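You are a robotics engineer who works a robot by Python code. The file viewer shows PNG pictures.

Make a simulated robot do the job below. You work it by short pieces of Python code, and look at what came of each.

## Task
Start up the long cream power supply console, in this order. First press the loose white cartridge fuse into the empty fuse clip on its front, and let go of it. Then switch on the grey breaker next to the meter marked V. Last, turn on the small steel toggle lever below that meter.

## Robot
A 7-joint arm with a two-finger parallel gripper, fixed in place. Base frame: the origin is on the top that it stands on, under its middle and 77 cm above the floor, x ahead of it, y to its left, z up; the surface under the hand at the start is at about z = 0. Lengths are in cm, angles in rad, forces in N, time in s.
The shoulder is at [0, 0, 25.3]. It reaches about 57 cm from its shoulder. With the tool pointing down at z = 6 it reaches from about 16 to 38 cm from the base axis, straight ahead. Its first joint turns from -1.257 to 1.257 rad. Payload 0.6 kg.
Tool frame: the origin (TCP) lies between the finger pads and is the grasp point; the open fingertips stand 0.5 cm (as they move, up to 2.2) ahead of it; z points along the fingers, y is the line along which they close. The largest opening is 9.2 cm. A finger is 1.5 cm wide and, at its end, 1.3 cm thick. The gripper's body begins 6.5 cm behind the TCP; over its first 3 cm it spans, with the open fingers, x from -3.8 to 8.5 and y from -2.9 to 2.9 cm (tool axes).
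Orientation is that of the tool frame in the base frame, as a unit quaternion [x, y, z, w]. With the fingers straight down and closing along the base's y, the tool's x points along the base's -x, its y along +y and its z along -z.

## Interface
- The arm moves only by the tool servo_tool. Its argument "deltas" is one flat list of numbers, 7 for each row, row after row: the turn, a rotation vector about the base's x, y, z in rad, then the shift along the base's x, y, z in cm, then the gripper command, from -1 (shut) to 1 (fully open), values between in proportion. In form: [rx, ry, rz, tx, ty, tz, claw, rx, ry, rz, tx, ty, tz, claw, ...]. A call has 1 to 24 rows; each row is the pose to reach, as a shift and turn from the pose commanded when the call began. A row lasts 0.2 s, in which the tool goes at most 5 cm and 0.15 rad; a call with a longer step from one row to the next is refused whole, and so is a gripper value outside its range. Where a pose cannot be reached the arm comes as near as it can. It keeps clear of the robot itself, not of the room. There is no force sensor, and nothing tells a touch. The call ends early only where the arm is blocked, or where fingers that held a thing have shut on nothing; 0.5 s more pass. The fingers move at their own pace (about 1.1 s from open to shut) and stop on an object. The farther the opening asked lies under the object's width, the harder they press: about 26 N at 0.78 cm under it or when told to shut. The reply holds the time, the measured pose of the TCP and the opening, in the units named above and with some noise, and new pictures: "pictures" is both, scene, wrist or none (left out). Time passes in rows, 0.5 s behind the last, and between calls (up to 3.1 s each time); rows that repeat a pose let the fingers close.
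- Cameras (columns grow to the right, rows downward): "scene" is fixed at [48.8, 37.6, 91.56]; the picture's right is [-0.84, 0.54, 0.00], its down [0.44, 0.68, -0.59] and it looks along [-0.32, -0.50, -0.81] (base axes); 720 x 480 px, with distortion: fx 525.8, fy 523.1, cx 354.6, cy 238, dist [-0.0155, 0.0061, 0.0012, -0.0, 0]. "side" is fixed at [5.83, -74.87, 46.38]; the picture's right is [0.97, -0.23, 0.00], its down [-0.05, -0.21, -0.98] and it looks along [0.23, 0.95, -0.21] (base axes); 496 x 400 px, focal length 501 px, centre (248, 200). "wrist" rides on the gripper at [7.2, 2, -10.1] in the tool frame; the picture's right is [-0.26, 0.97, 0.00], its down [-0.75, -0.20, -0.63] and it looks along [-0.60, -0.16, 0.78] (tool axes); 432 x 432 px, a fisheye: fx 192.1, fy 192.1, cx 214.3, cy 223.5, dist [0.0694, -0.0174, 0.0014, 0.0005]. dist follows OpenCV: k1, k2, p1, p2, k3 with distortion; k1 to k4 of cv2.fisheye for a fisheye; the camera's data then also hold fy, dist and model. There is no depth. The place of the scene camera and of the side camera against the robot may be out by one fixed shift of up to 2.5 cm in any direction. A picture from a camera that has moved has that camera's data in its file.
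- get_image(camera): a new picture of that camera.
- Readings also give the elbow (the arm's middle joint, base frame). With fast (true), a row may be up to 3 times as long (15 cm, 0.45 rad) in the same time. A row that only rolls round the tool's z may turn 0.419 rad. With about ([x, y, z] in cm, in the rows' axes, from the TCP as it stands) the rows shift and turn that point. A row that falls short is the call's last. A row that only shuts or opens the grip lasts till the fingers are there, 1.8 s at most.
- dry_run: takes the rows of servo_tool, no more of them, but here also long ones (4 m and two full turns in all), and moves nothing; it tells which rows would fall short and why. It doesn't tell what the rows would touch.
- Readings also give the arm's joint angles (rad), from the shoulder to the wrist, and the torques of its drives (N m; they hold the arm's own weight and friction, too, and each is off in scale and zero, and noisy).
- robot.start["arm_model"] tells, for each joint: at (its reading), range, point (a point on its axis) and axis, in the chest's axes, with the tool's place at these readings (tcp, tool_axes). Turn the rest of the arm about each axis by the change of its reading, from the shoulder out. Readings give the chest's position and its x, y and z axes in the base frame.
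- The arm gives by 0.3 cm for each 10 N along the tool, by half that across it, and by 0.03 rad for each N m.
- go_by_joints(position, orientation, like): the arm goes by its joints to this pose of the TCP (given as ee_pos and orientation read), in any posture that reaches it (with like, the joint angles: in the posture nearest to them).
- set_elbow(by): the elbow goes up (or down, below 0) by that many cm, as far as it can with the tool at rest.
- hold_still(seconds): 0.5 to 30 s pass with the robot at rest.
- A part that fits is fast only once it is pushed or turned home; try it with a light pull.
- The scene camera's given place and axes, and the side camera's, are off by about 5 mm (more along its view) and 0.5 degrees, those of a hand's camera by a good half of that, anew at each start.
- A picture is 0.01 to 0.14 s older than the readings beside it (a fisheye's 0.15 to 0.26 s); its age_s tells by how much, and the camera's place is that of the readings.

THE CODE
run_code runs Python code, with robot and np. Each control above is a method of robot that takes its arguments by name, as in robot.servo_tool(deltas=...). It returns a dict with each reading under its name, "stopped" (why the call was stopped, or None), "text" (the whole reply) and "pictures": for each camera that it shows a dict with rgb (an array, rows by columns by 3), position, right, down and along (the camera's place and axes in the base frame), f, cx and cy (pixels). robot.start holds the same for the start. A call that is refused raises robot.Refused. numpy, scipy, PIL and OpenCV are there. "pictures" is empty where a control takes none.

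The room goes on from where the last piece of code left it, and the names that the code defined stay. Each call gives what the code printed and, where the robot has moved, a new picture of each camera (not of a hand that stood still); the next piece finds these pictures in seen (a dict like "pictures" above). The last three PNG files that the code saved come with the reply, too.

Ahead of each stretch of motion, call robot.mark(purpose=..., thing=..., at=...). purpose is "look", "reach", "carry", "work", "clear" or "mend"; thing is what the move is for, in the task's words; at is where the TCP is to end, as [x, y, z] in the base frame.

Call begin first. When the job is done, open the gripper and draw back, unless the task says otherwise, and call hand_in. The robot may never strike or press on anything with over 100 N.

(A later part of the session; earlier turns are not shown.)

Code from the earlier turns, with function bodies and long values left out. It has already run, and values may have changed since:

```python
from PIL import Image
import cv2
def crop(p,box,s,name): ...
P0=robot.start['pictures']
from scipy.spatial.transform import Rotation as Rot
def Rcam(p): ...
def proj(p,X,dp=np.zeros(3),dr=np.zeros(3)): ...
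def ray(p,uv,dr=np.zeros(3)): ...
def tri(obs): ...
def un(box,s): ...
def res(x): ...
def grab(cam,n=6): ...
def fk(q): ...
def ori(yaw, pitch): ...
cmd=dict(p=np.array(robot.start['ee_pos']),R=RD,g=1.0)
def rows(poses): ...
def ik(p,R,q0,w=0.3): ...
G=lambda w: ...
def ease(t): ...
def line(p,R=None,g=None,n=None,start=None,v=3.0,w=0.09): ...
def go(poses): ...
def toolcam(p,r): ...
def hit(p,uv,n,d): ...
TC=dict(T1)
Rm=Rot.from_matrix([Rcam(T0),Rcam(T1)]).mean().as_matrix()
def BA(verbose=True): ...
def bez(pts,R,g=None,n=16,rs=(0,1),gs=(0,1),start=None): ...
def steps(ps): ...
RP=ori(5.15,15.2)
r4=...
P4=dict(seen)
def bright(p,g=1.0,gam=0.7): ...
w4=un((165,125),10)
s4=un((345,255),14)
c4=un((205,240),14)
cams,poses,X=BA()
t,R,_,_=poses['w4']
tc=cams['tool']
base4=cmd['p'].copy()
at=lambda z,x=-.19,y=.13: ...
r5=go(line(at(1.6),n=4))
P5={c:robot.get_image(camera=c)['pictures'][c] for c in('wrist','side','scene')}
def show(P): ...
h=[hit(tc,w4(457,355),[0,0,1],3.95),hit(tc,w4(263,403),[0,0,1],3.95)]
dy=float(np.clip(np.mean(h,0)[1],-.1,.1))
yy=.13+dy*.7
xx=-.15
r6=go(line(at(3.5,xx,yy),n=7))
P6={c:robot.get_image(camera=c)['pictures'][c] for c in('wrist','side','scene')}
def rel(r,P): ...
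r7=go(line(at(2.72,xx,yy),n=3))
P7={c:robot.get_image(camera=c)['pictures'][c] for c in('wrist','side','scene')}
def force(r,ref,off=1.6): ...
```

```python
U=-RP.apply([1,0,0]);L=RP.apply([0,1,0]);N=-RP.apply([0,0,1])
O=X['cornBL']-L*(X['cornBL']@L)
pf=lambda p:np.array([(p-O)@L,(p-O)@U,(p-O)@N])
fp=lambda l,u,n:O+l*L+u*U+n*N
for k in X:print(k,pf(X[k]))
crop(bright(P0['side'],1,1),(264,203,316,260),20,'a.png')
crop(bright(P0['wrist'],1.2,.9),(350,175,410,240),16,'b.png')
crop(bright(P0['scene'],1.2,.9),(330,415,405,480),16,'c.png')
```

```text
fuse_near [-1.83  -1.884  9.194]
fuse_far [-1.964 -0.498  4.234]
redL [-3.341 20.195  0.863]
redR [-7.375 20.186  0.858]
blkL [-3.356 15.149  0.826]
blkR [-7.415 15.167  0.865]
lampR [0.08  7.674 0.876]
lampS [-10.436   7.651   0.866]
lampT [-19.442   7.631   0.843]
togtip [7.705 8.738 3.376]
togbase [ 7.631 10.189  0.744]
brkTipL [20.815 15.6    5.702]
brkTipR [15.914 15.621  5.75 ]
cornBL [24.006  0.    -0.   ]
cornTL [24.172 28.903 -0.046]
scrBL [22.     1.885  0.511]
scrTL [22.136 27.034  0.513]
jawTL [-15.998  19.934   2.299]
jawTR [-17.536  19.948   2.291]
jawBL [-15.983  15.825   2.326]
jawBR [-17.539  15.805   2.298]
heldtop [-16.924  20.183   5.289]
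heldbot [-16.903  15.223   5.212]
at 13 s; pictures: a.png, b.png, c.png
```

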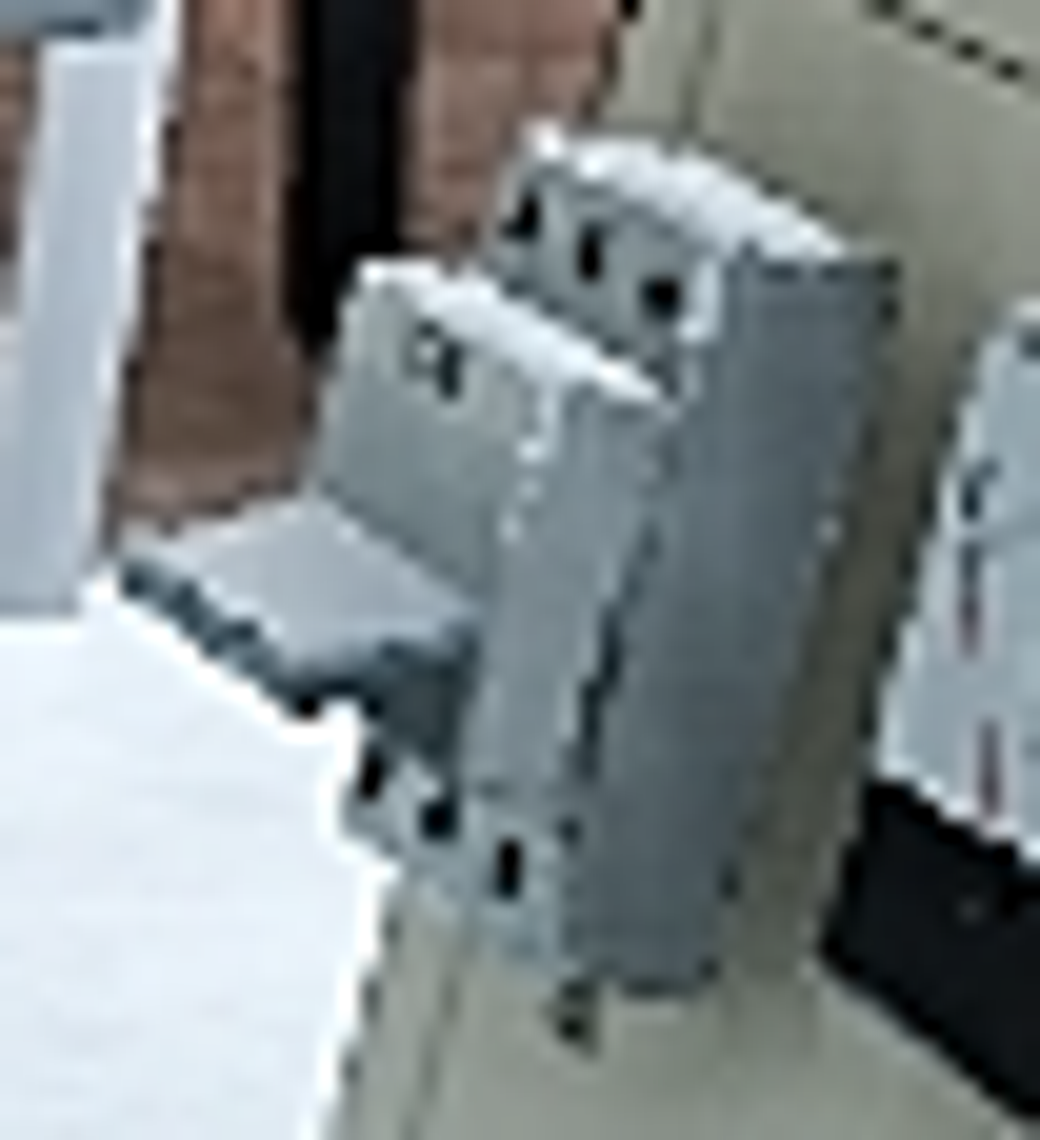

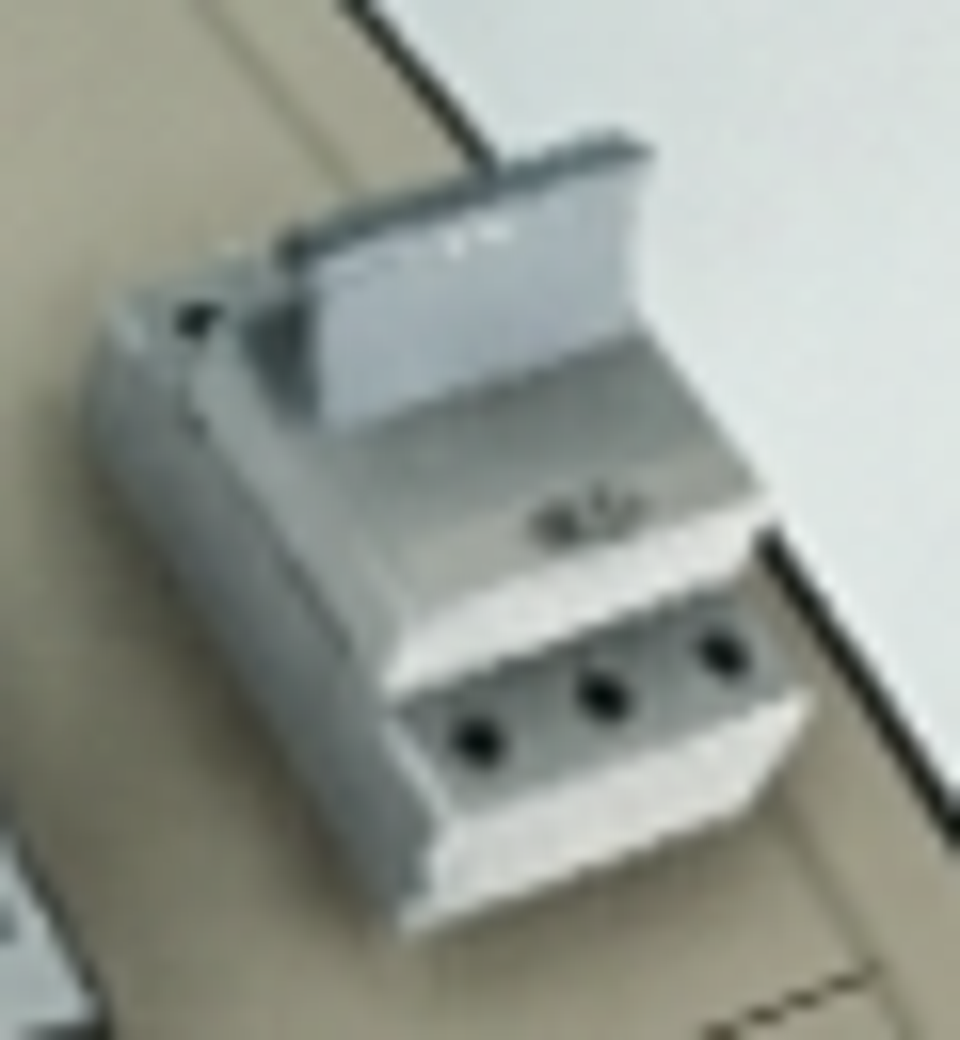

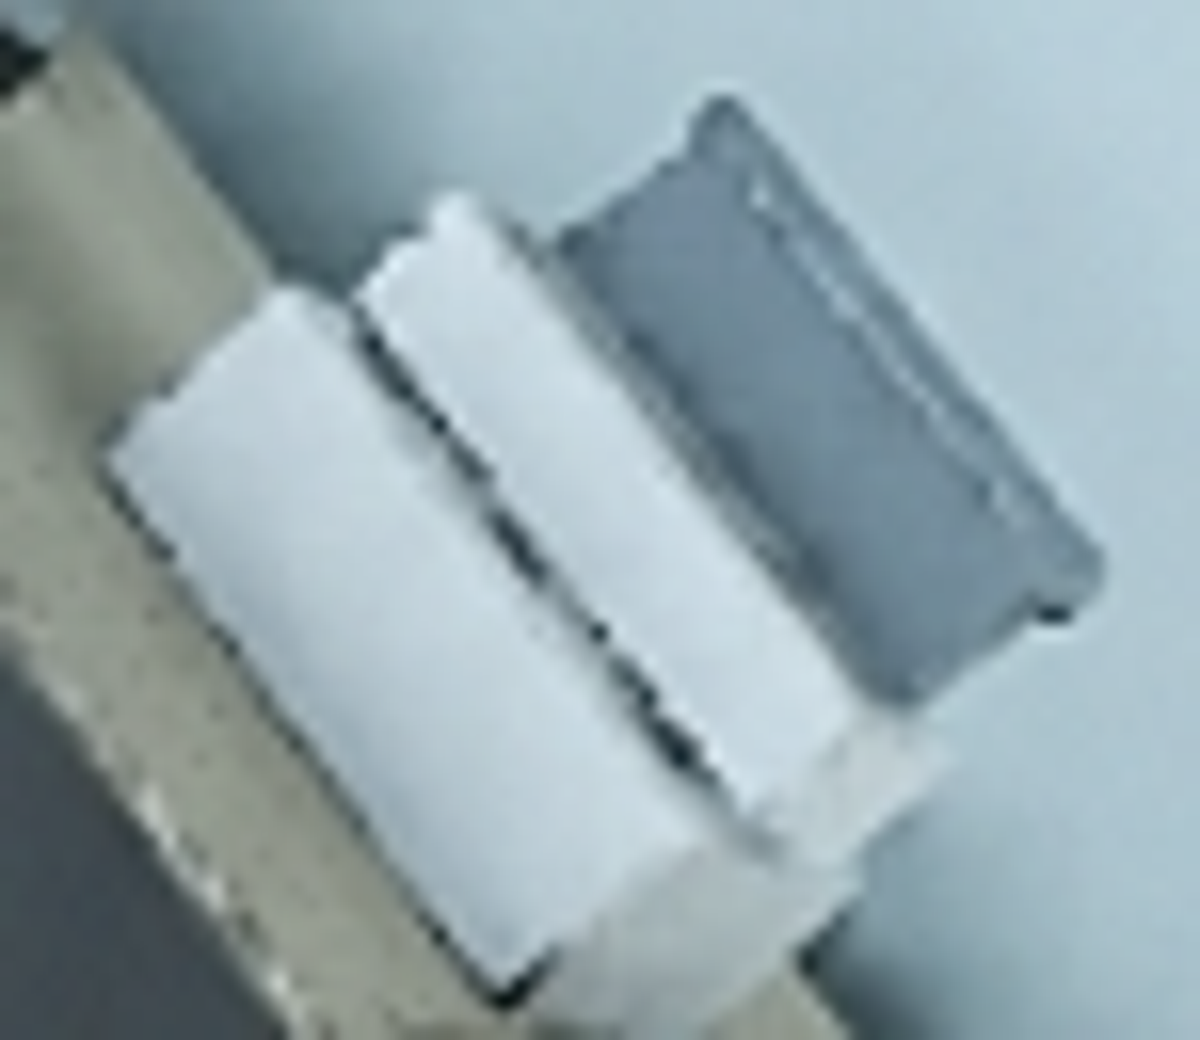

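```python
sa=un((264,203),20);wb=un((350,175),16);cb=un((330,415),16)
for nm,o in dict(
 noseTR=[('side',sa(555,385)),('w0',wb(408,630)),('scene',cb(455,190))],
 noseTL=[('side',sa(362,268)),('w0',wb(768,500)),('scene',cb(858,705))],
 bodyTR=[('side',sa(722,255)),('w0',wb(440,825)),('scene',cb(285,283))],
 backTR=[('side',sa(895,265)),('w0',wb(405,932)),('scene',cb(103,455))],
 rootR=[('side',sa(478,615)),('w0',wb(328,435)),('scene',cb(555,245))],
 tipR=[('side',sa(297,690)),('w0',wb(290,248)),('scene',cb(722,100))],
 tipL=[('side',sa(122,575)),('w0',wb(640,145)),('scene',cb(1098,575))]).items():
    x,e=tri([(cams[n],uv) for n,uv in o]);print(nm,pf(x),e)
for nm,uv,l in[('noseBR',(462,790),15.8),('bodyBR',(560,985),15.7),('backBR',(712,990),15.7)]:print(nm,pf(hit(cams['side'],sa(*uv),L,l+O@L)))
q=np.array(r7['joint angles'])
for yaw in(5,12,20):
  for pit in(15,25,35):
    Rr=ori(yaw,pit)
    for nm,tip in[('brk pre',fp(18.3,13.8,9)),('brk',fp(18.3,13.8,4.5)),('brk end',fp(18.3,19,4.5)),('brk out',fp(18.3,19,8.5)),('tog pre',fp(7.7,7,6)),('tog',fp(7.7,7,2)),('tog end',fp(7.7,11,2))]:
        p=tip-Rr.apply([0,0,2.1]);qq,e=ik(p,Rr,np.array([-.6,.7,0,1.9,.7,-.3,.5]));print(yaw,pit,nm,qq,round(e,2),'camz',round((p+Rr.apply([9.8,2,-11]))[2],1))
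```

```text
noseTR [15.64  19.29   3.824] [array([ 0.4, -0. ]), array([ 0.3, -0.4]), array([ 0. , -0.2])]
noseTL [20.881 19.292  3.856] [array([ 0.2, -0.1]), array([-0. , -0.1]), array([ 0.2, -0.1])]
bodyTR [15.643 20.924  2.413] [array([0.2, 0.1]), array([ 0.4, -0.2]), array([-0.2, -0.2])]
backTR [15.771 21.17   0.453] [array([-0.,  0.]), array([ 0.1, -0.1]), array([-0.2, -0.1])]
rootR [15.999 16.771  3.932] [array([-0.1, -0.3]), array([-0.3, -0.3]), array([-0.2,  0.2])]
tipR [15.744 15.613  5.766] [array([0. , 0.1]), array([ 0.3, -0. ]), array([-0.2, -0.1])]
tipL [20.825 15.571  5.732] [array([ 0. , -0.3]), array([-0.3, -0.2]), array([-0. ,  0.2])]
noseBR [15.8   14.916  3.648]
bodyBR [15.7   13.098  2.019]
backBR [15.7   13.327  0.296]
5 15 brk pre [-1.171  0.858  0.134  2.047  1.301 -0.33   1.212] 0.01 camz 9.7
5 15 brk [-1.019  0.947  0.107  1.842  1.161 -0.442  1.018] 0.01 camz 8.5
5 15 brk end [-0.953  0.735  0.123  1.831  1.047 -0.368  0.782] 0.0 camz 13.5
5 15 brk out [-1.062  0.634  0.168  2.009  1.187 -0.296  0.923] 0.01 camz 14.6
5 15 tog pre [-1.091  1.372 -0.165  2.269  1.466 -0.724  1.995] 0.04 camz 2.3
5 15 tog [-0.802  1.313 -0.048  2.022  1.344 -0.892  1.554] 0.03 camz 1.3
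5 15 tog end [-0.719  1.055 -0.009  2.118  1.17  -0.911  1.272] 0.02 camz 5.2
5 25 brk pre [-1.042  0.669  0.209  2.047  1.088 -0.227  0.949] 0.01 camz 12.4
5 25 brk [-0.919  0.78   0.157  1.846  0.946 -0.296  0.776] 0.0 camz 11.2
5 25 brk end [-0.871  0.613  0.154  1.775  0.863 -0.157  0.572] 0.0 camz 16.3
5 25 brk out [-0.957  0.492  0.215  1.95   0.988 -0.115  0.687] 0.0 camz 17.3
5 25 tog pre [-0.853  1.019 -0.013  2.347  1.155 -0.827  1.424] 0.03 camz 5.1
5 25 tog [-0.63   1.014  0.042  2.117  0.88  -0.864  0.969] 0.01 camz 4.0
5 25 tog end [-0.587  0.788  0.025  2.155  0.682 -0.762  0.729] 0.01 camz 7.9
5 35 brk pre [-0.925  0.54   0.241  1.981  0.885 -0.046  0.722] 0.0 camz 15.3
5 35 brk [-0.829  0.677  0.178  1.774  0.767 -0.078  0.579] 0.0 camz 14.1
5 35 brk end [-0.805  0.559  0.158  1.646  0.729  0.104  0.411] 0.0 camz 19.1
5 35 brk out [-0.873  0.42   0.22   1.829  0.829  0.121  0.504] 0.0 camz 20.1
5 35 tog pre [-0.631  0.725  0.068  2.339  0.675 -0.685  0.799] 0.01 camz 7.9
5 35 tog [-0.525  0.815  0.037  2.107  0.493 -0.634  0.564] 0.0 camz 6.9
5 35 tog end [-0.496  0.639  0.03   2.094  0.409 -0.475  0.439] 0.0 camz 10.7
12 15 brk pre [-1.125  0.819  0.117  2.187  1.267 -0.516  1.248] 0.01 camz 9.7
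12 15 brk [-0.945  0.894  0.107  1.976  1.087 -0.633  0.996] 0.01 camz 8.5
12 15 brk end [-0.866  0.659  0.125  1.967  0.909 -0.532  0.719] 0.0 camz 13.5
12 15 brk out [-0.984  0.558  0.172  2.148  1.081 -0.465  0.892] 0.01 camz 14.6
12 15 tog pre [-1.204  1.543 -0.389  2.313  1.466 -0.864  2.273] 0.27 camz 2.3
12 15 tog [-0.675  1.337 -0.029  2.054  1.453 -1.134  1.599] 0.05 camz 1.3
12 15 tog end [-0.495  1.004  0.096  2.172  1.032 -1.165  1.002] 0.03 camz 5.2
12 25 brk pre [-0.972  0.603  0.204  2.176  0.987 -0.391  0.897] 0.01 camz 12.4
12 25 brk [-0.84   0.713  0.151  1.971  0.811 -0.451  0.692] 0.0 camz 11.2
12 25 brk end [-0.786  0.533  0.148  1.9    0.696 -0.279  0.49 ] 0.0 camz 16.3
12 25 brk out [-0.873  0.405  0.21   2.078  0.832 -0.243  0.616] 0.0 camz 17.3
12 25 tog pre [-0.739  1.023 -0.018  2.395  1.147 -1.062  1.347] 0.05 camz 5.1
12 25 tog [-0.517  0.962 -0.014  2.174  0.549 -1.042  0.626] 0.01 camz 4.0
12 25 tog end [-0.473  0.74  -0.04   2.206  0.324 -0.896  0.382] 0.01 camz 7.9
12 35 brk pre [-0.852  0.468  0.229  2.094  0.747 -0.168  0.635] 0.0 camz 15.3
12 35 brk [-0.755  0.611  0.165  1.885  0.617 -0.19   0.483] 0.0 camz 14.1
12 35 brk end [-0.725  0.484  0.15   1.76   0.563  0.017  0.337] 0.0 camz 19.1
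12 35 brk out [-0.796  0.337  0.205  1.943  0.661  0.031  0.432] 0.0 camz 20.1
12 35 tog pre [-0.487  0.683  0.043  2.383  0.404 -0.825  0.463] 0.01 camz 7.9
12 35 tog [-0.426  0.785 -0.016  2.148  0.217 -0.729  0.273] 0.01 camz 6.9
12 35 tog end [-0.395  0.611 -0.012  2.133  0.165 -0.548  0.194] 0.01 camz 10.7
20 15 brk pre [-1.047  0.787  0.093  2.308  1.223 -0.757  1.243] 0.02 camz 9.7
20 15 brk [-0.822  0.836  0.112  2.088  0.928 -0.859  0.855] 0.01 camz 8.5
20 15 brk end [-0.743  0.581  0.106  2.078  0.653 -0.705  0.532] 0.0 camz 13.5
20 15 brk out [-0.861  0.475  0.164  2.267  0.885 -0.666  0.755] 0.01 camz 14.6
20 15 tog pre [-0.235  1.08   0.137  2.372  0.384 -1.615  0.253] 0.02 camz 2.3
20 15 tog [-0.499  1.165 -0.12   2.137  0.549 -1.436  0.678] 0.01 camz 1.3
20 15 tog end [-0.898  1.108 -0.629  2.212  0.217 -1.307  0.805] 0.05 camz 5.2
20 25 brk pre [-0.861  0.532  0.191  2.287  0.811 -0.582  0.748] 0.01 camz 12.4
20 25 brk [-0.728  0.648  0.126  2.073  0.58  -0.609  0.5  ] 0.0 camz 11.2
20 25 brk end [-0.677  0.463  0.116  1.998  0.449 -0.394  0.325] 0.0 camz 16.3
20 25 brk out [-0.761  0.319  0.178  2.184  0.595 -0.378  0.459] 0.0 camz 17.3
20 25 tog pre [-1.083  1.134 -0.668  2.425  0.245 -1.293  0.944] 0.16 camz 5.1
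20 25 tog [-0.583  0.987 -0.441  2.184 -0.389 -1.117 -0.029] 0.05 camz 4.0
20 25 tog end [-0.31   0.735 -0.156  2.209 -0.305 -0.919 -0.215] 0.03 camz 7.9
20 35 brk pre [-0.754  0.397  0.199  2.189  0.547 -0.294  0.473] 0.0 camz 15.3
20 35 brk [-0.659  0.553  0.136  1.973  0.407 -0.293  0.317] 0.0 camz 14.1
20 35 brk end [-0.631  0.423  0.12   1.846  0.348 -0.058  0.211] 0.0 camz 19.1
20 35 brk out [-0.705  0.262  0.163  2.035  0.44  -0.055  0.302] 0.0 camz 20.1
20 35 tog pre [-0.252  0.662  0.007  2.396 -0.111 -0.87  -0.141] 0.03 camz 7.9
20 35 tog [-0.287  0.781 -0.08   2.153 -0.177 -0.745 -0.143] 0.02 camz 6.9
20 35 tog end [-0.262  0.608 -0.055  2.136 -0.149 -0.555 -0.129] 0.02 camz 10.7
at 13 s; pictures: none, as the robot has not moved
```

```python
back=at(-1.3,xx,yy)
robot.mark(purpose='clear',thing='white cartridge fuse in the fuse clip',at=list(map(float,back)))
op=(cmd['p'],cmd['R'],G(3.2))
r8=go([op]+line(back,start=op,n=5))
P8={c:robot.get_image(camera=c)['pictures'][c] for c in('wrist','side','scene')}
show(P8)
RB=ori(8,30)
tipto=lambda l,u,n,Rr=RB:fp(l,u,n)-Rr.apply([0,0,2.1])
path=bez([tipto(-12,17.5,8.5),tipto(14,14,9),tipto(18.3,14.0,7.4)],RB,g=-1.0,n=16,rs=(0,.6),gs=(.1,.5))
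print(steps(path));print(robot.dry_run(deltas=rows(path+[(tipto(18.3,13.7,4.7),RB,-1),(tipto(18.3,16.8,4.7),RB,-1),(tipto(18.3,16,8),RB,-1),(tipto(7.7,7,6),RB,-1),(tipto(7.7,7,2),RB,-1),(tipto(7.7,10,2),RB,-1)]))['text'])
```

```text
t: 15.0
ee_pos: [35.44, -13.64, 19.62]
orientation: [-0.035, 0.794, 0.028, 0.606]
opening: 3.27
joint angles: [0.843, 0.684, -0.059, 2.014, -1.068, -0.398, -0.929]
joint torques: [0.39, -4.44, 0.46, -1.23, -0.93, -0.38, -0.02]
elbow: [9.38, -10.61, 38.53]
joints allow a turn about the tool's z of: [4.014, -2.094]
chest position: [0.12, -0.02, 25.23]
chest axes: [[1.0, 0.0, 0.0], [0.0, 1.0, 0.0], [0.0, 0.0, 1.0]]
stopped None err [ 0.262 -0.077 -0.207] [ 0.002  0.002 -0.   ]
(np.float64(4.258404163629395), 0.04078898263973757)
every row is in reach
at 15 s; pictures: scene, wrist, side, a.png, b.png, c.png
```

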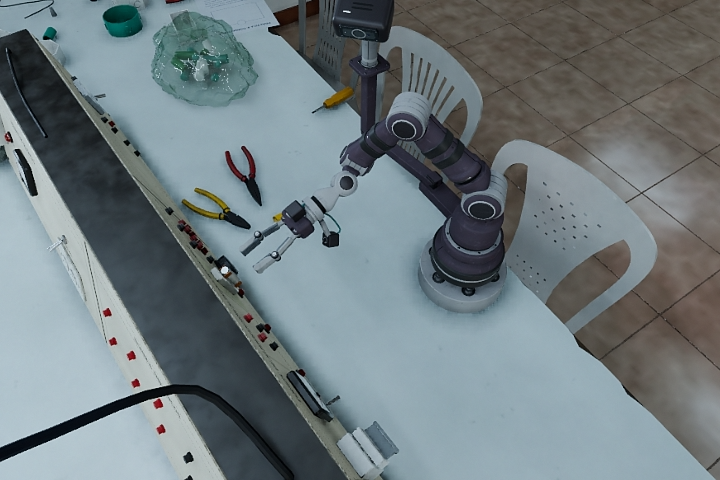

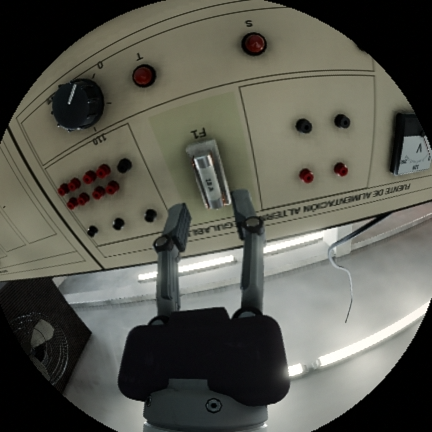

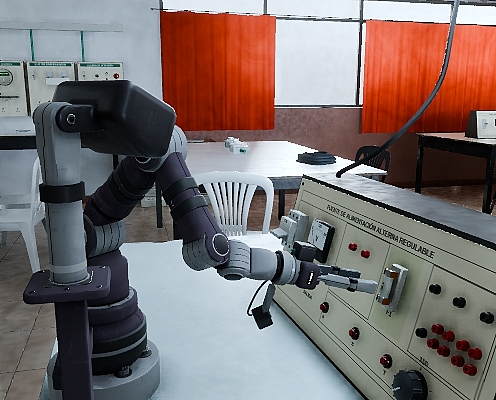

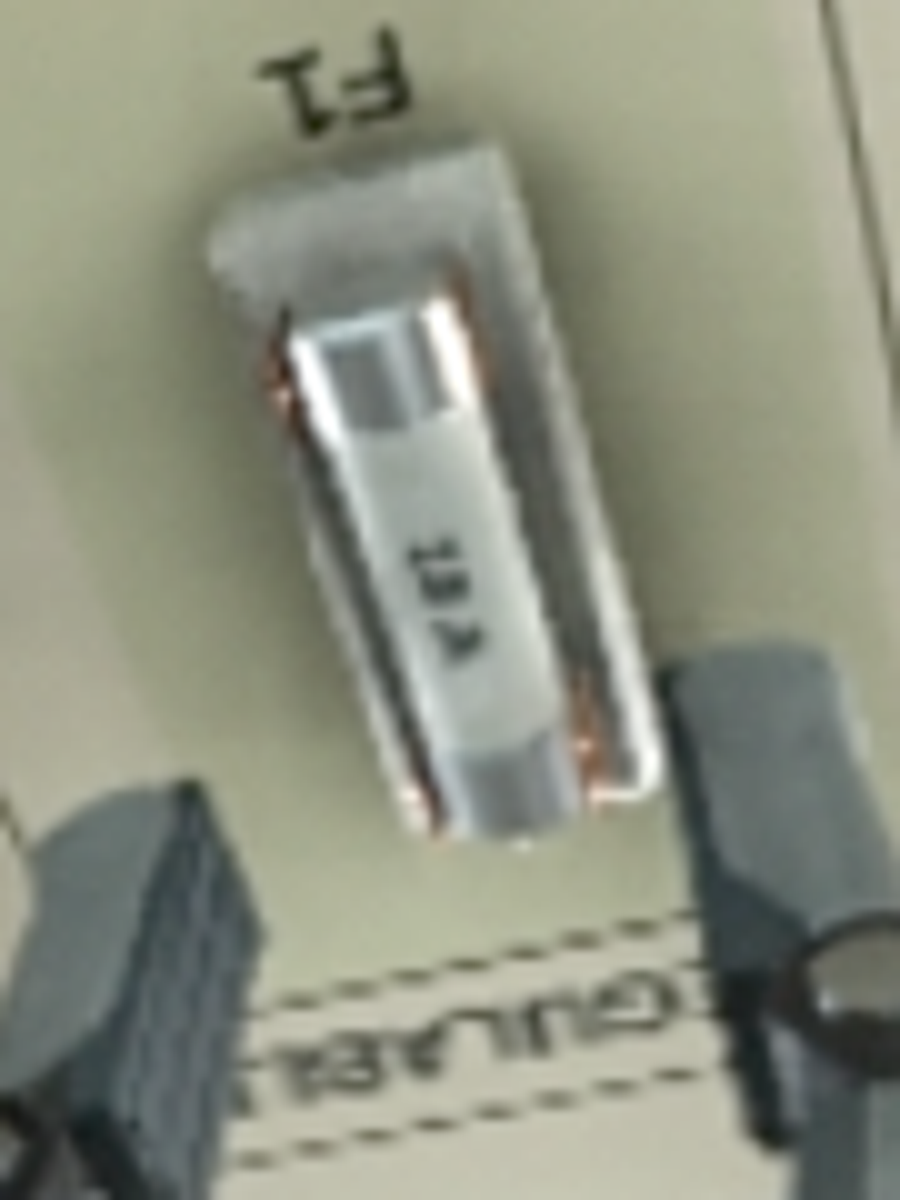

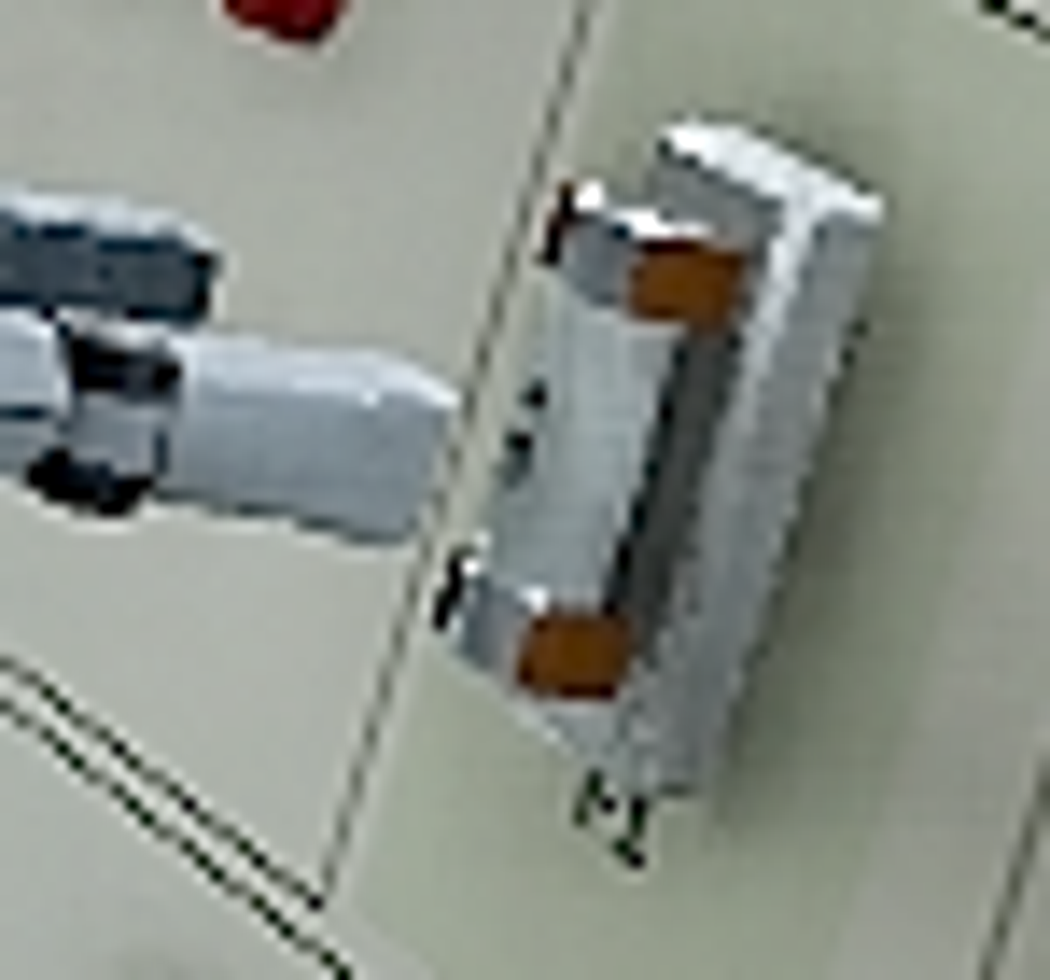

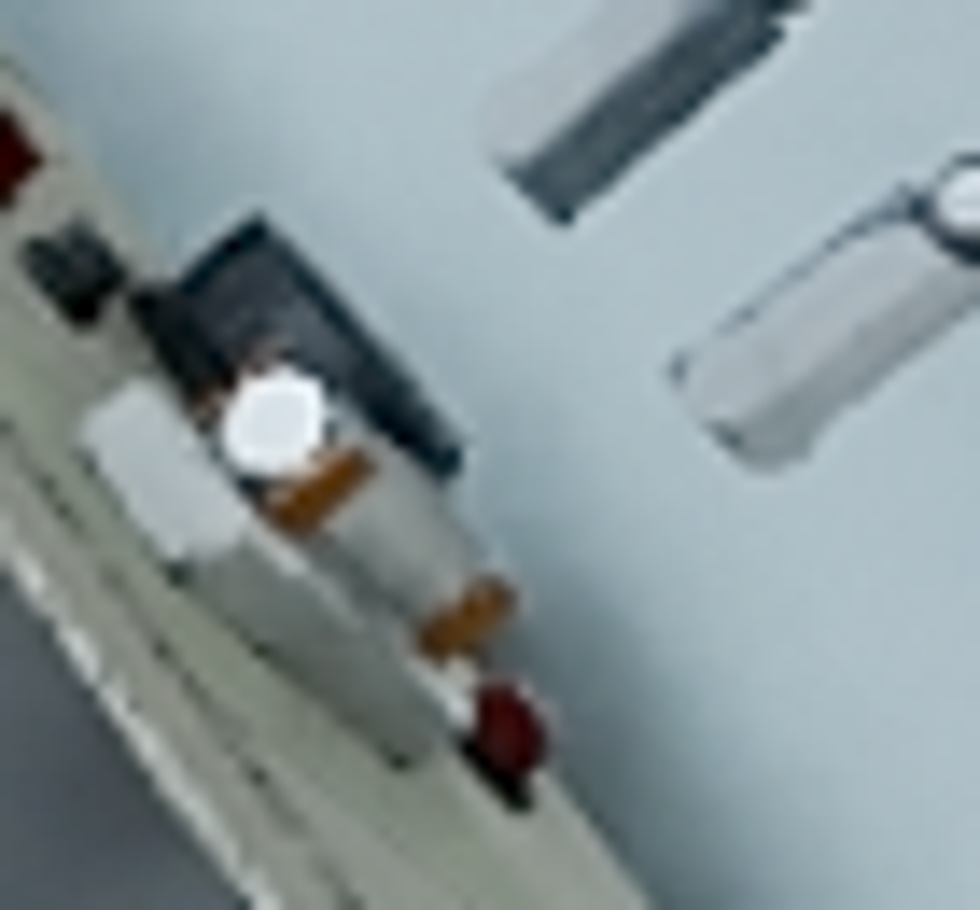

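```python
end=tipto(18.3,13.4,4.8)
path=bez([tipto(-12,17.5,8.5),tipto(17,13.4,9.5),end],RB,g=-1.0,n=18,rs=(0,.6),gs=(.1,.5))
d=robot.dry_run(deltas=rows(path));print(steps(path),d['text'])
assert 'every row' in d['text']
robot.mark(purpose='reach',thing='grey breaker next to the meter marked V',at=list(map(float,end)))
r9=go(path)
def pics(): return {c:robot.get_image(camera=c)['pictures'][c] for c in('wrist','side','scene')}
def showb(P):
    crop(bright(P['wrist'],1.2),(130,115,290,275),6,'a.png')
    crop(bright(P['side'],1,.9),(245,195,340,275),12,'b.png')
    crop(bright(P['scene'],1.2,.9),(325,395,425,480),10,'c.png')
P9=pics();showb(P9)
tipof=lambda r:pf(np.array(r['ee_pos'])+Rot.from_quat(r['orientation']).apply([0,0,2.1]))
print(tipof(r9))
```

```text
(np.float64(4.013227889381875), 0.0364147787121381) every row is in reach
t: 19.0
ee_pos: [32.63, 20.95, 15.29]
orientation: [-0.062, 0.864, 0.034, 0.499]
opening: 0.04
joint angles: [-0.641, 0.738, 0.463, 1.881, 0.958, -0.332, 0.586]
joint torques: [0.5, -4.21, 0.13, -1.61, 0.38, -0.58, 0.07]
elbow: [10.91, 9.63, 38.03]
joints allow a turn about the tool's z of: [2.618, -3.665]
chest position: [0.12, -0.02, 25.23]
chest axes: [[1.0, 0.0, 0.0], [0.0, 1.0, 0.0], [0.0, 0.0, 1.0]]
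stopped None err [ 0.186 -0.257 -0.043] [-0.003 -0.001  0.002]
[18.027 13.401  4.632]
at 19 s; pictures: scene, wrist, side, a.png, b.png, c.png
```

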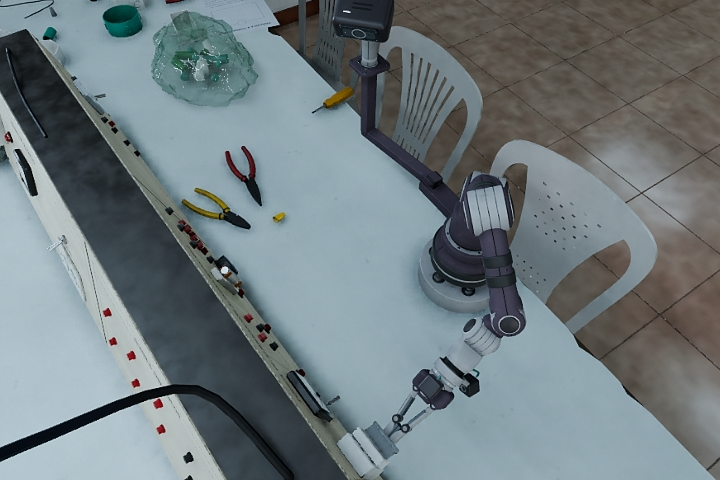

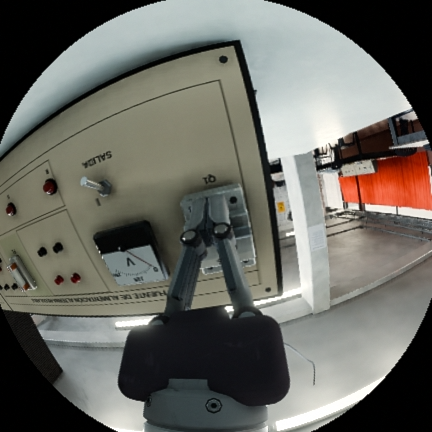

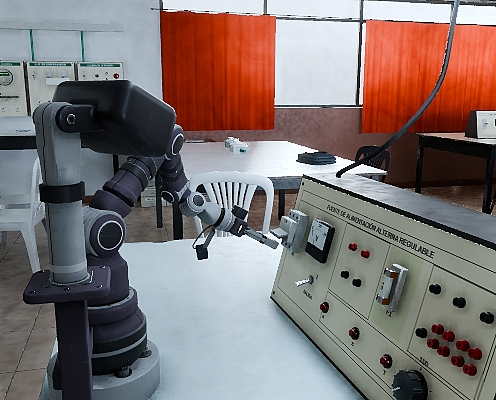

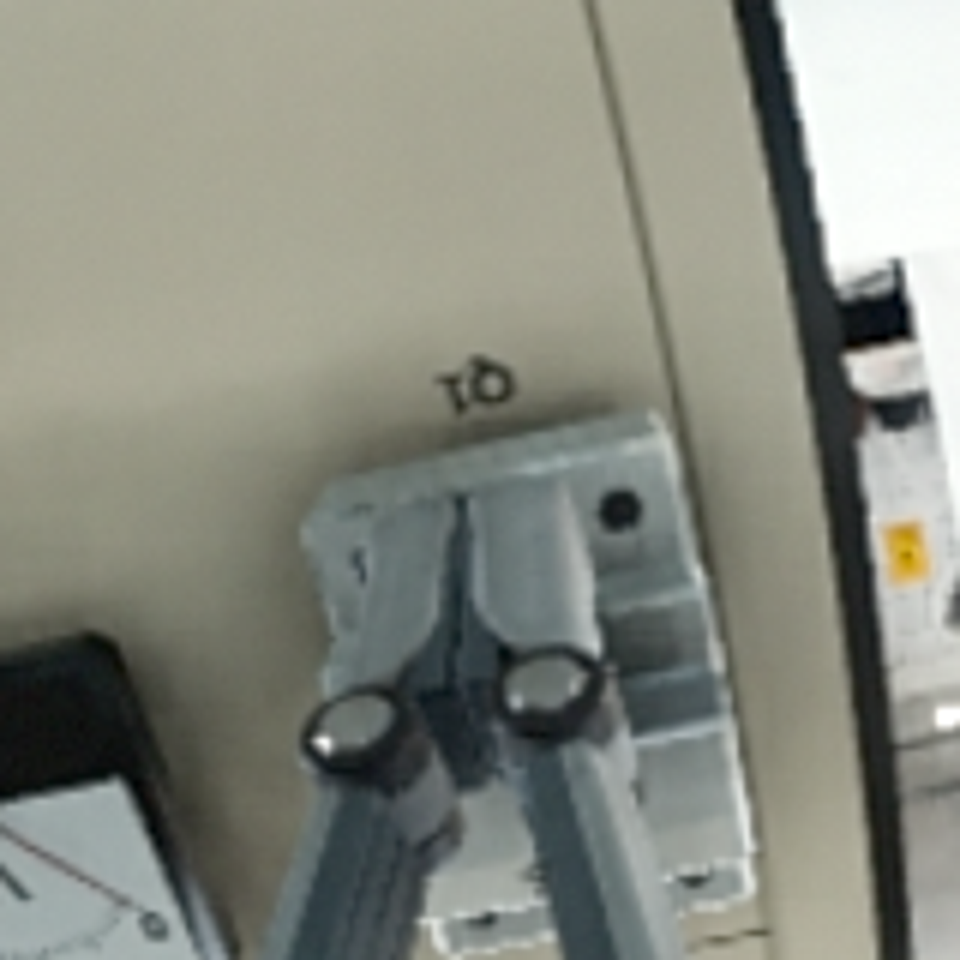

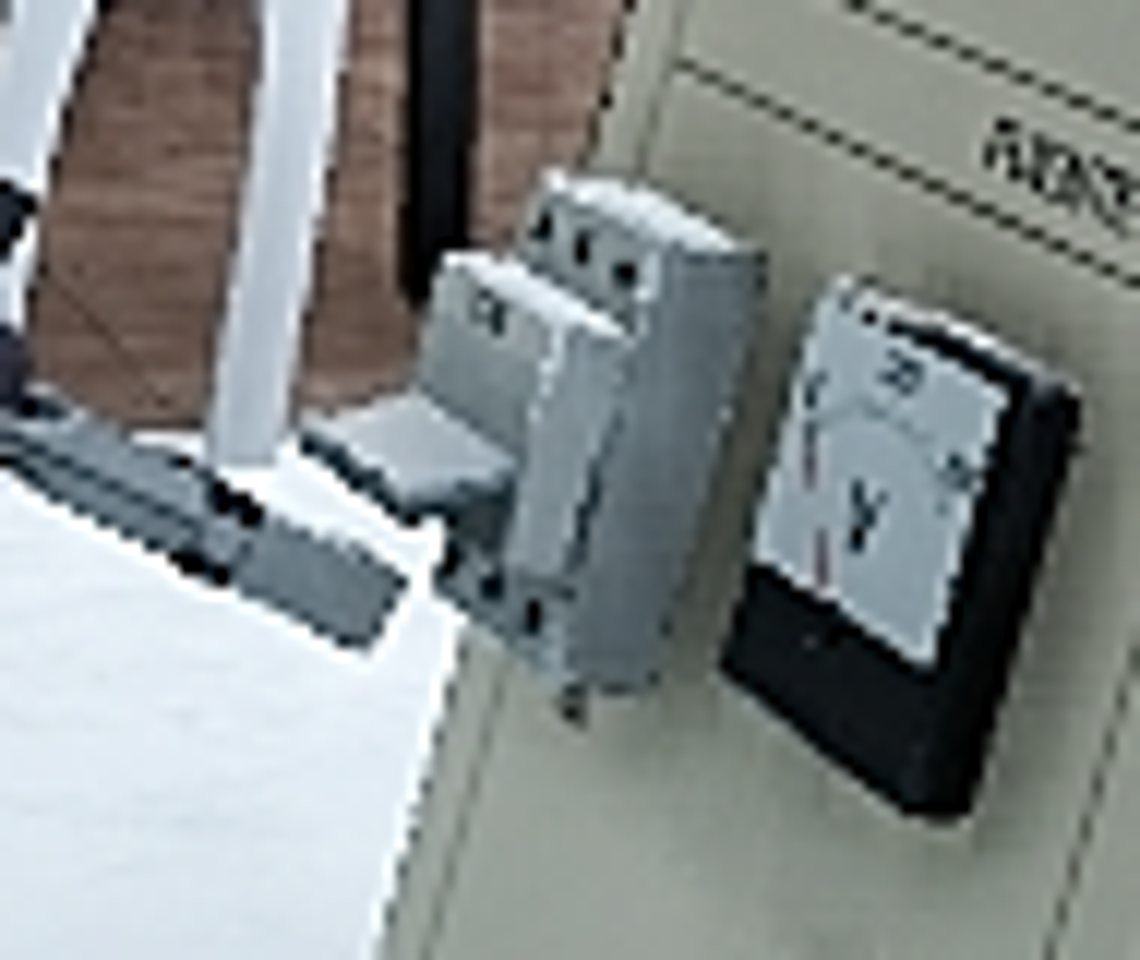

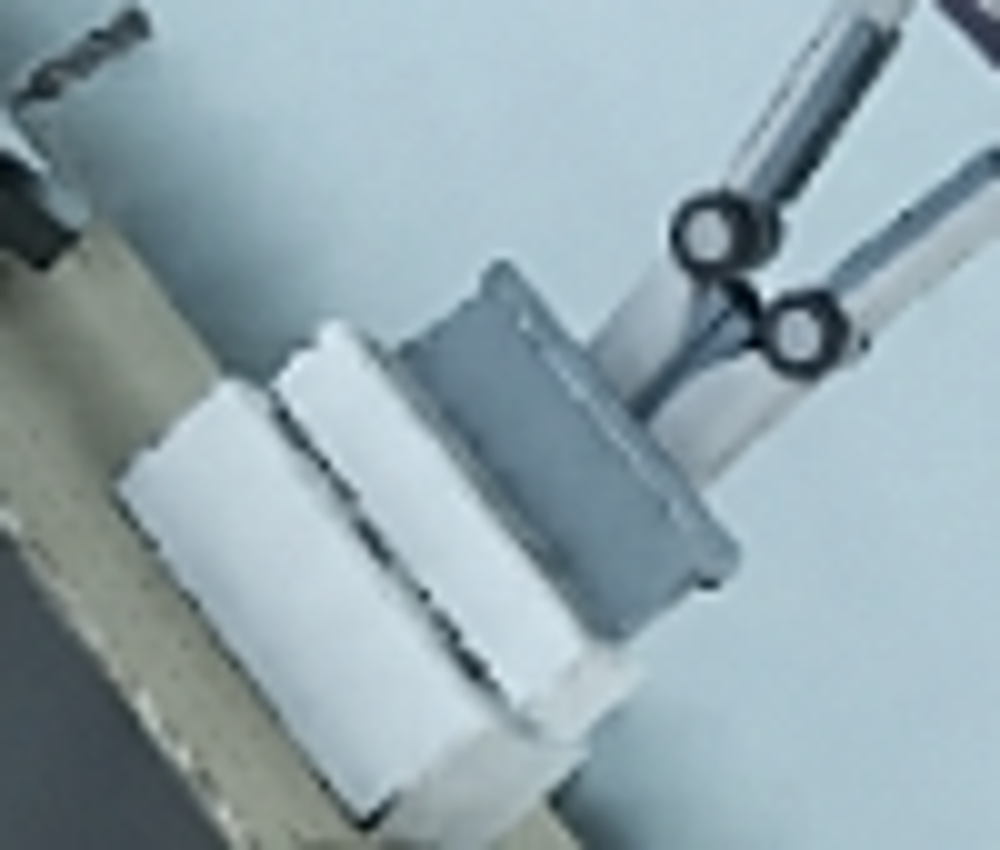

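```python
sb=un((245,195),12)
print([pf(hit(cams['side'],sb(*uv),L,17.0+O@L)) for uv in[(410,582),(368,652)]])
end=tipto(18.3,16.6,4.75)
robot.mark(purpose='work',thing='switch on the grey breaker',at=list(map(float,end)))
r10=go(line(end,n=8))
P10=pics();showb(P10);print(tipof(r10),np.array([L,U,N])@force(r10,r9))
```

```text
[array([17.   , 14.154,  4.753]), array([17.   , 12.807,  5.179])]
t: 20.9
ee_pos: [33.28, 21.17, 18.06]
orientation: [-0.063, 0.865, 0.035, 0.497]
opening: 0.04
joint angles: [-0.607, 0.644, 0.473, 1.829, 0.901, -0.223, 0.473]
joint torques: [1.69, -8.5, -0.72, -4.29, 1.81, -1.86, -0.01]
elbow: [10.04, 8.25, 39.25]
joints allow a turn about the tool's z of: [2.618, -3.665]
chest position: [0.12, -0.02, 25.23]
chest axes: [[1.0, 0.0, -0.0001], [0.0, 1.0, 0.0], [0.0001, 0.0, 1.0]]
stopped None err [-0.048 -0.117 -0.348] [-0.003  0.004  0.005]
[18.194 16.24   4.717] [-2.108  9.819  1.662]
at 21 s; pictures: scene, wrist, side, a.png, b.png, c.png
```

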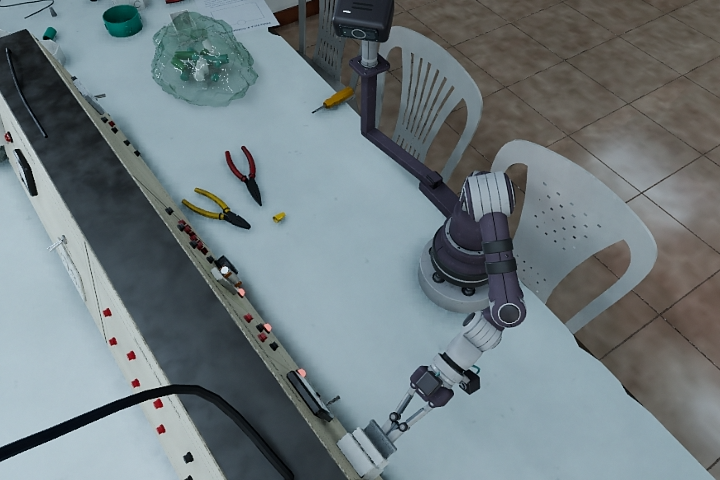

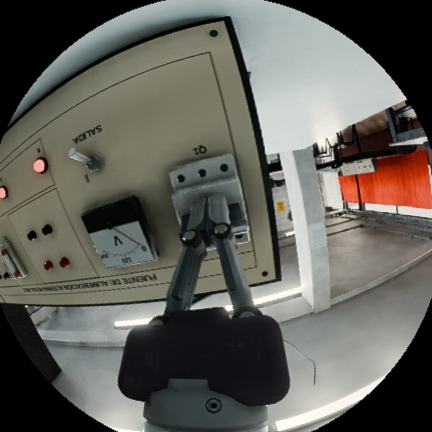

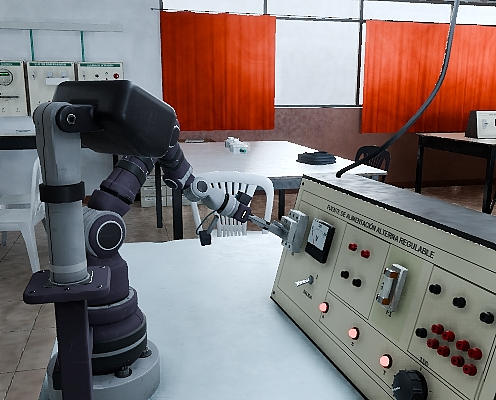

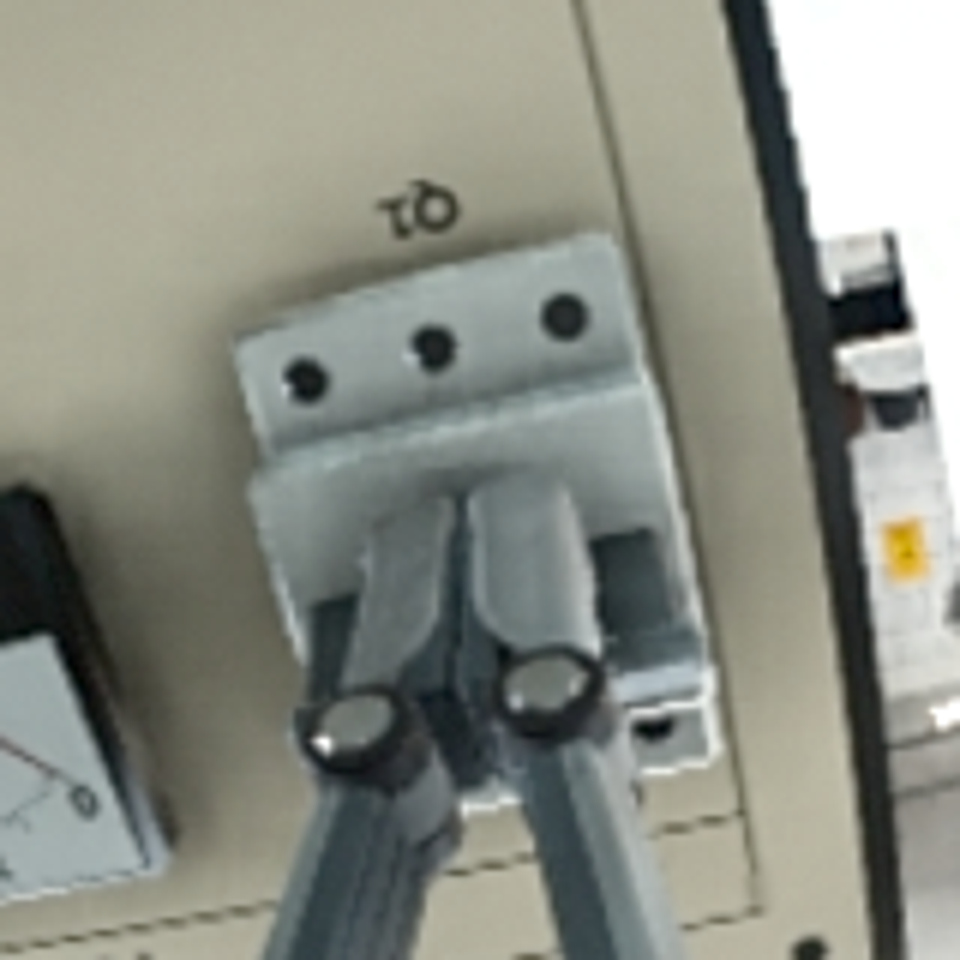

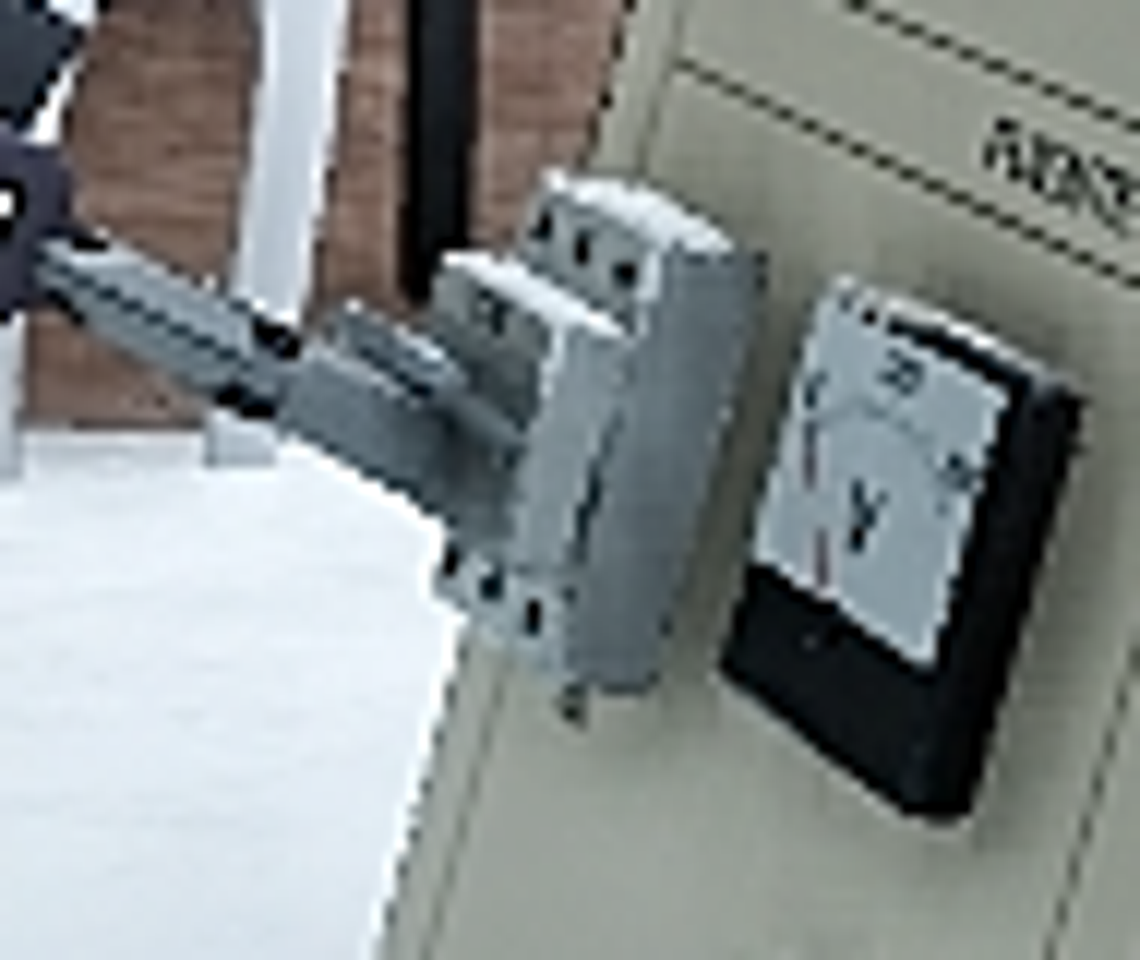

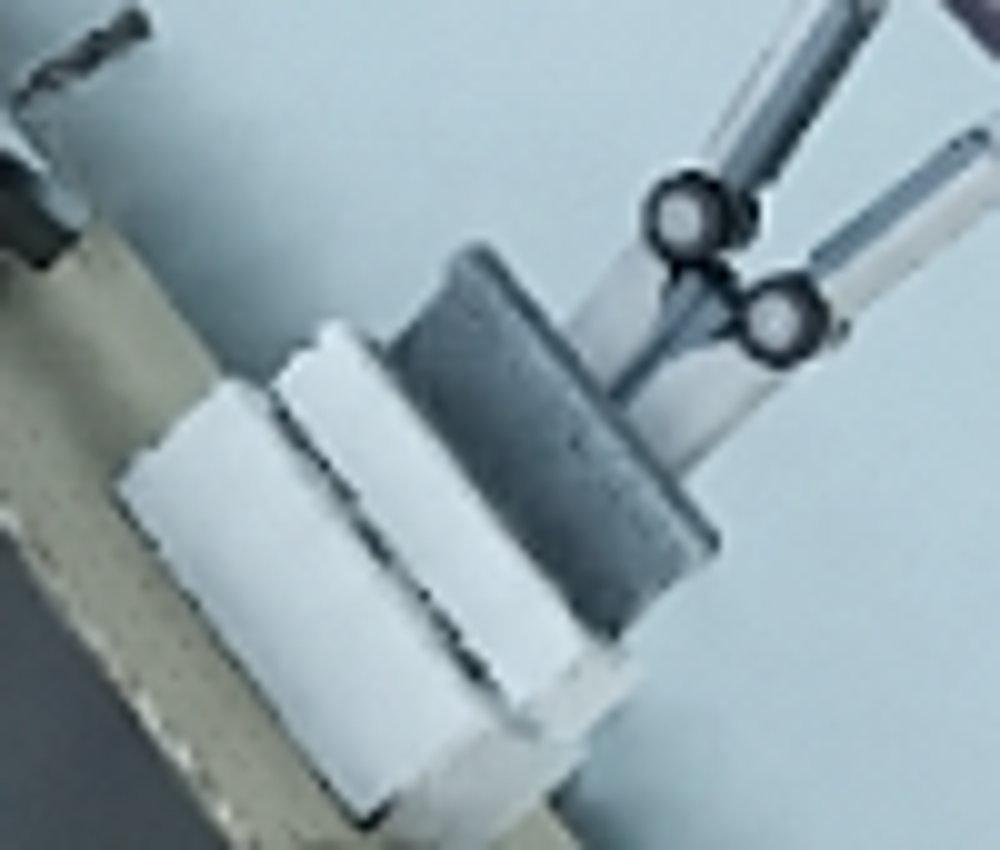

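```python
def wcam(P,r):
    p=P['wrist'];Rr=Rot.from_matrix([Rot.from_quat(r['orientation']).as_matrix(),Rcam(p)@Rm.T]).mean()
    t=.5*(np.array(r['ee_pos'])+p['position']-Rr.apply(TC['position']))
    q=dict(p);q['position']=t+Rr.apply(tc['position']);q['right'],q['down'],q['along']=(Rr.as_matrix()@Rcam(tc)).T;return q
c9=wcam(P9,r9);uv=proj(c9,[X['togtip'],X['togbase']]);print(uv)
im=np.array(Image.fromarray(P9['wrist']['rgb']).crop((65,145,135,215)).resize((840,840),Image.BICUBIC))
for u_,v_ in uv:cv2.circle(im,(int((u_-65+.5)*12),int((v_-145+.5)*12)),5,(255,0,0),-1)
Image.fromarray(im).save('a.png')
print('brk tip',pf(tri([(cams['side'],sb(445,392)),(cams['scene'],un((325,395),10)(470,248))])[0]))
end=tipto(7.7,6.7,2.2)
path=bez([tipto(18,11,5.8),tipto(8.5,6.2,6.3),end],RB,n=12)
lev=np.linspace(X['togbase'],X['togtip'],20)
def clr(p,Rr):
    c=Rr.inv().apply(lev-p);return np.linalg.norm(np.maximum(np.abs(c-[0,0,-2.2])-[.8,1.5,4.4],0),axis=1).min()-.33
print([round(clr(p,Rr),1) for p,Rr,_ in path],steps(path))
print(robot.dry_run(deltas=rows(path+[(tipto(7.7,9.8,2.2),RB,-1)]))['text'])
```

```text
[[ 84.857 179.262]
 [104.622 187.452]]
brk tip [15.807 17.751  5.654]
[np.float64(10.9), np.float64(10.4), np.float64(9.3), np.float64(7.8), np.float64(6.0), np.float64(4.1), np.float64(2.2), np.float64(0.9), np.float64(0.8), np.float64(0.8), np.float64(0.6), np.float64(0.5)] (np.float64(2.3591081975188297), 1.1210461722654977e-16)
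every row is in reach
at 21 s; pictures: scene, wrist, side, a.png
```

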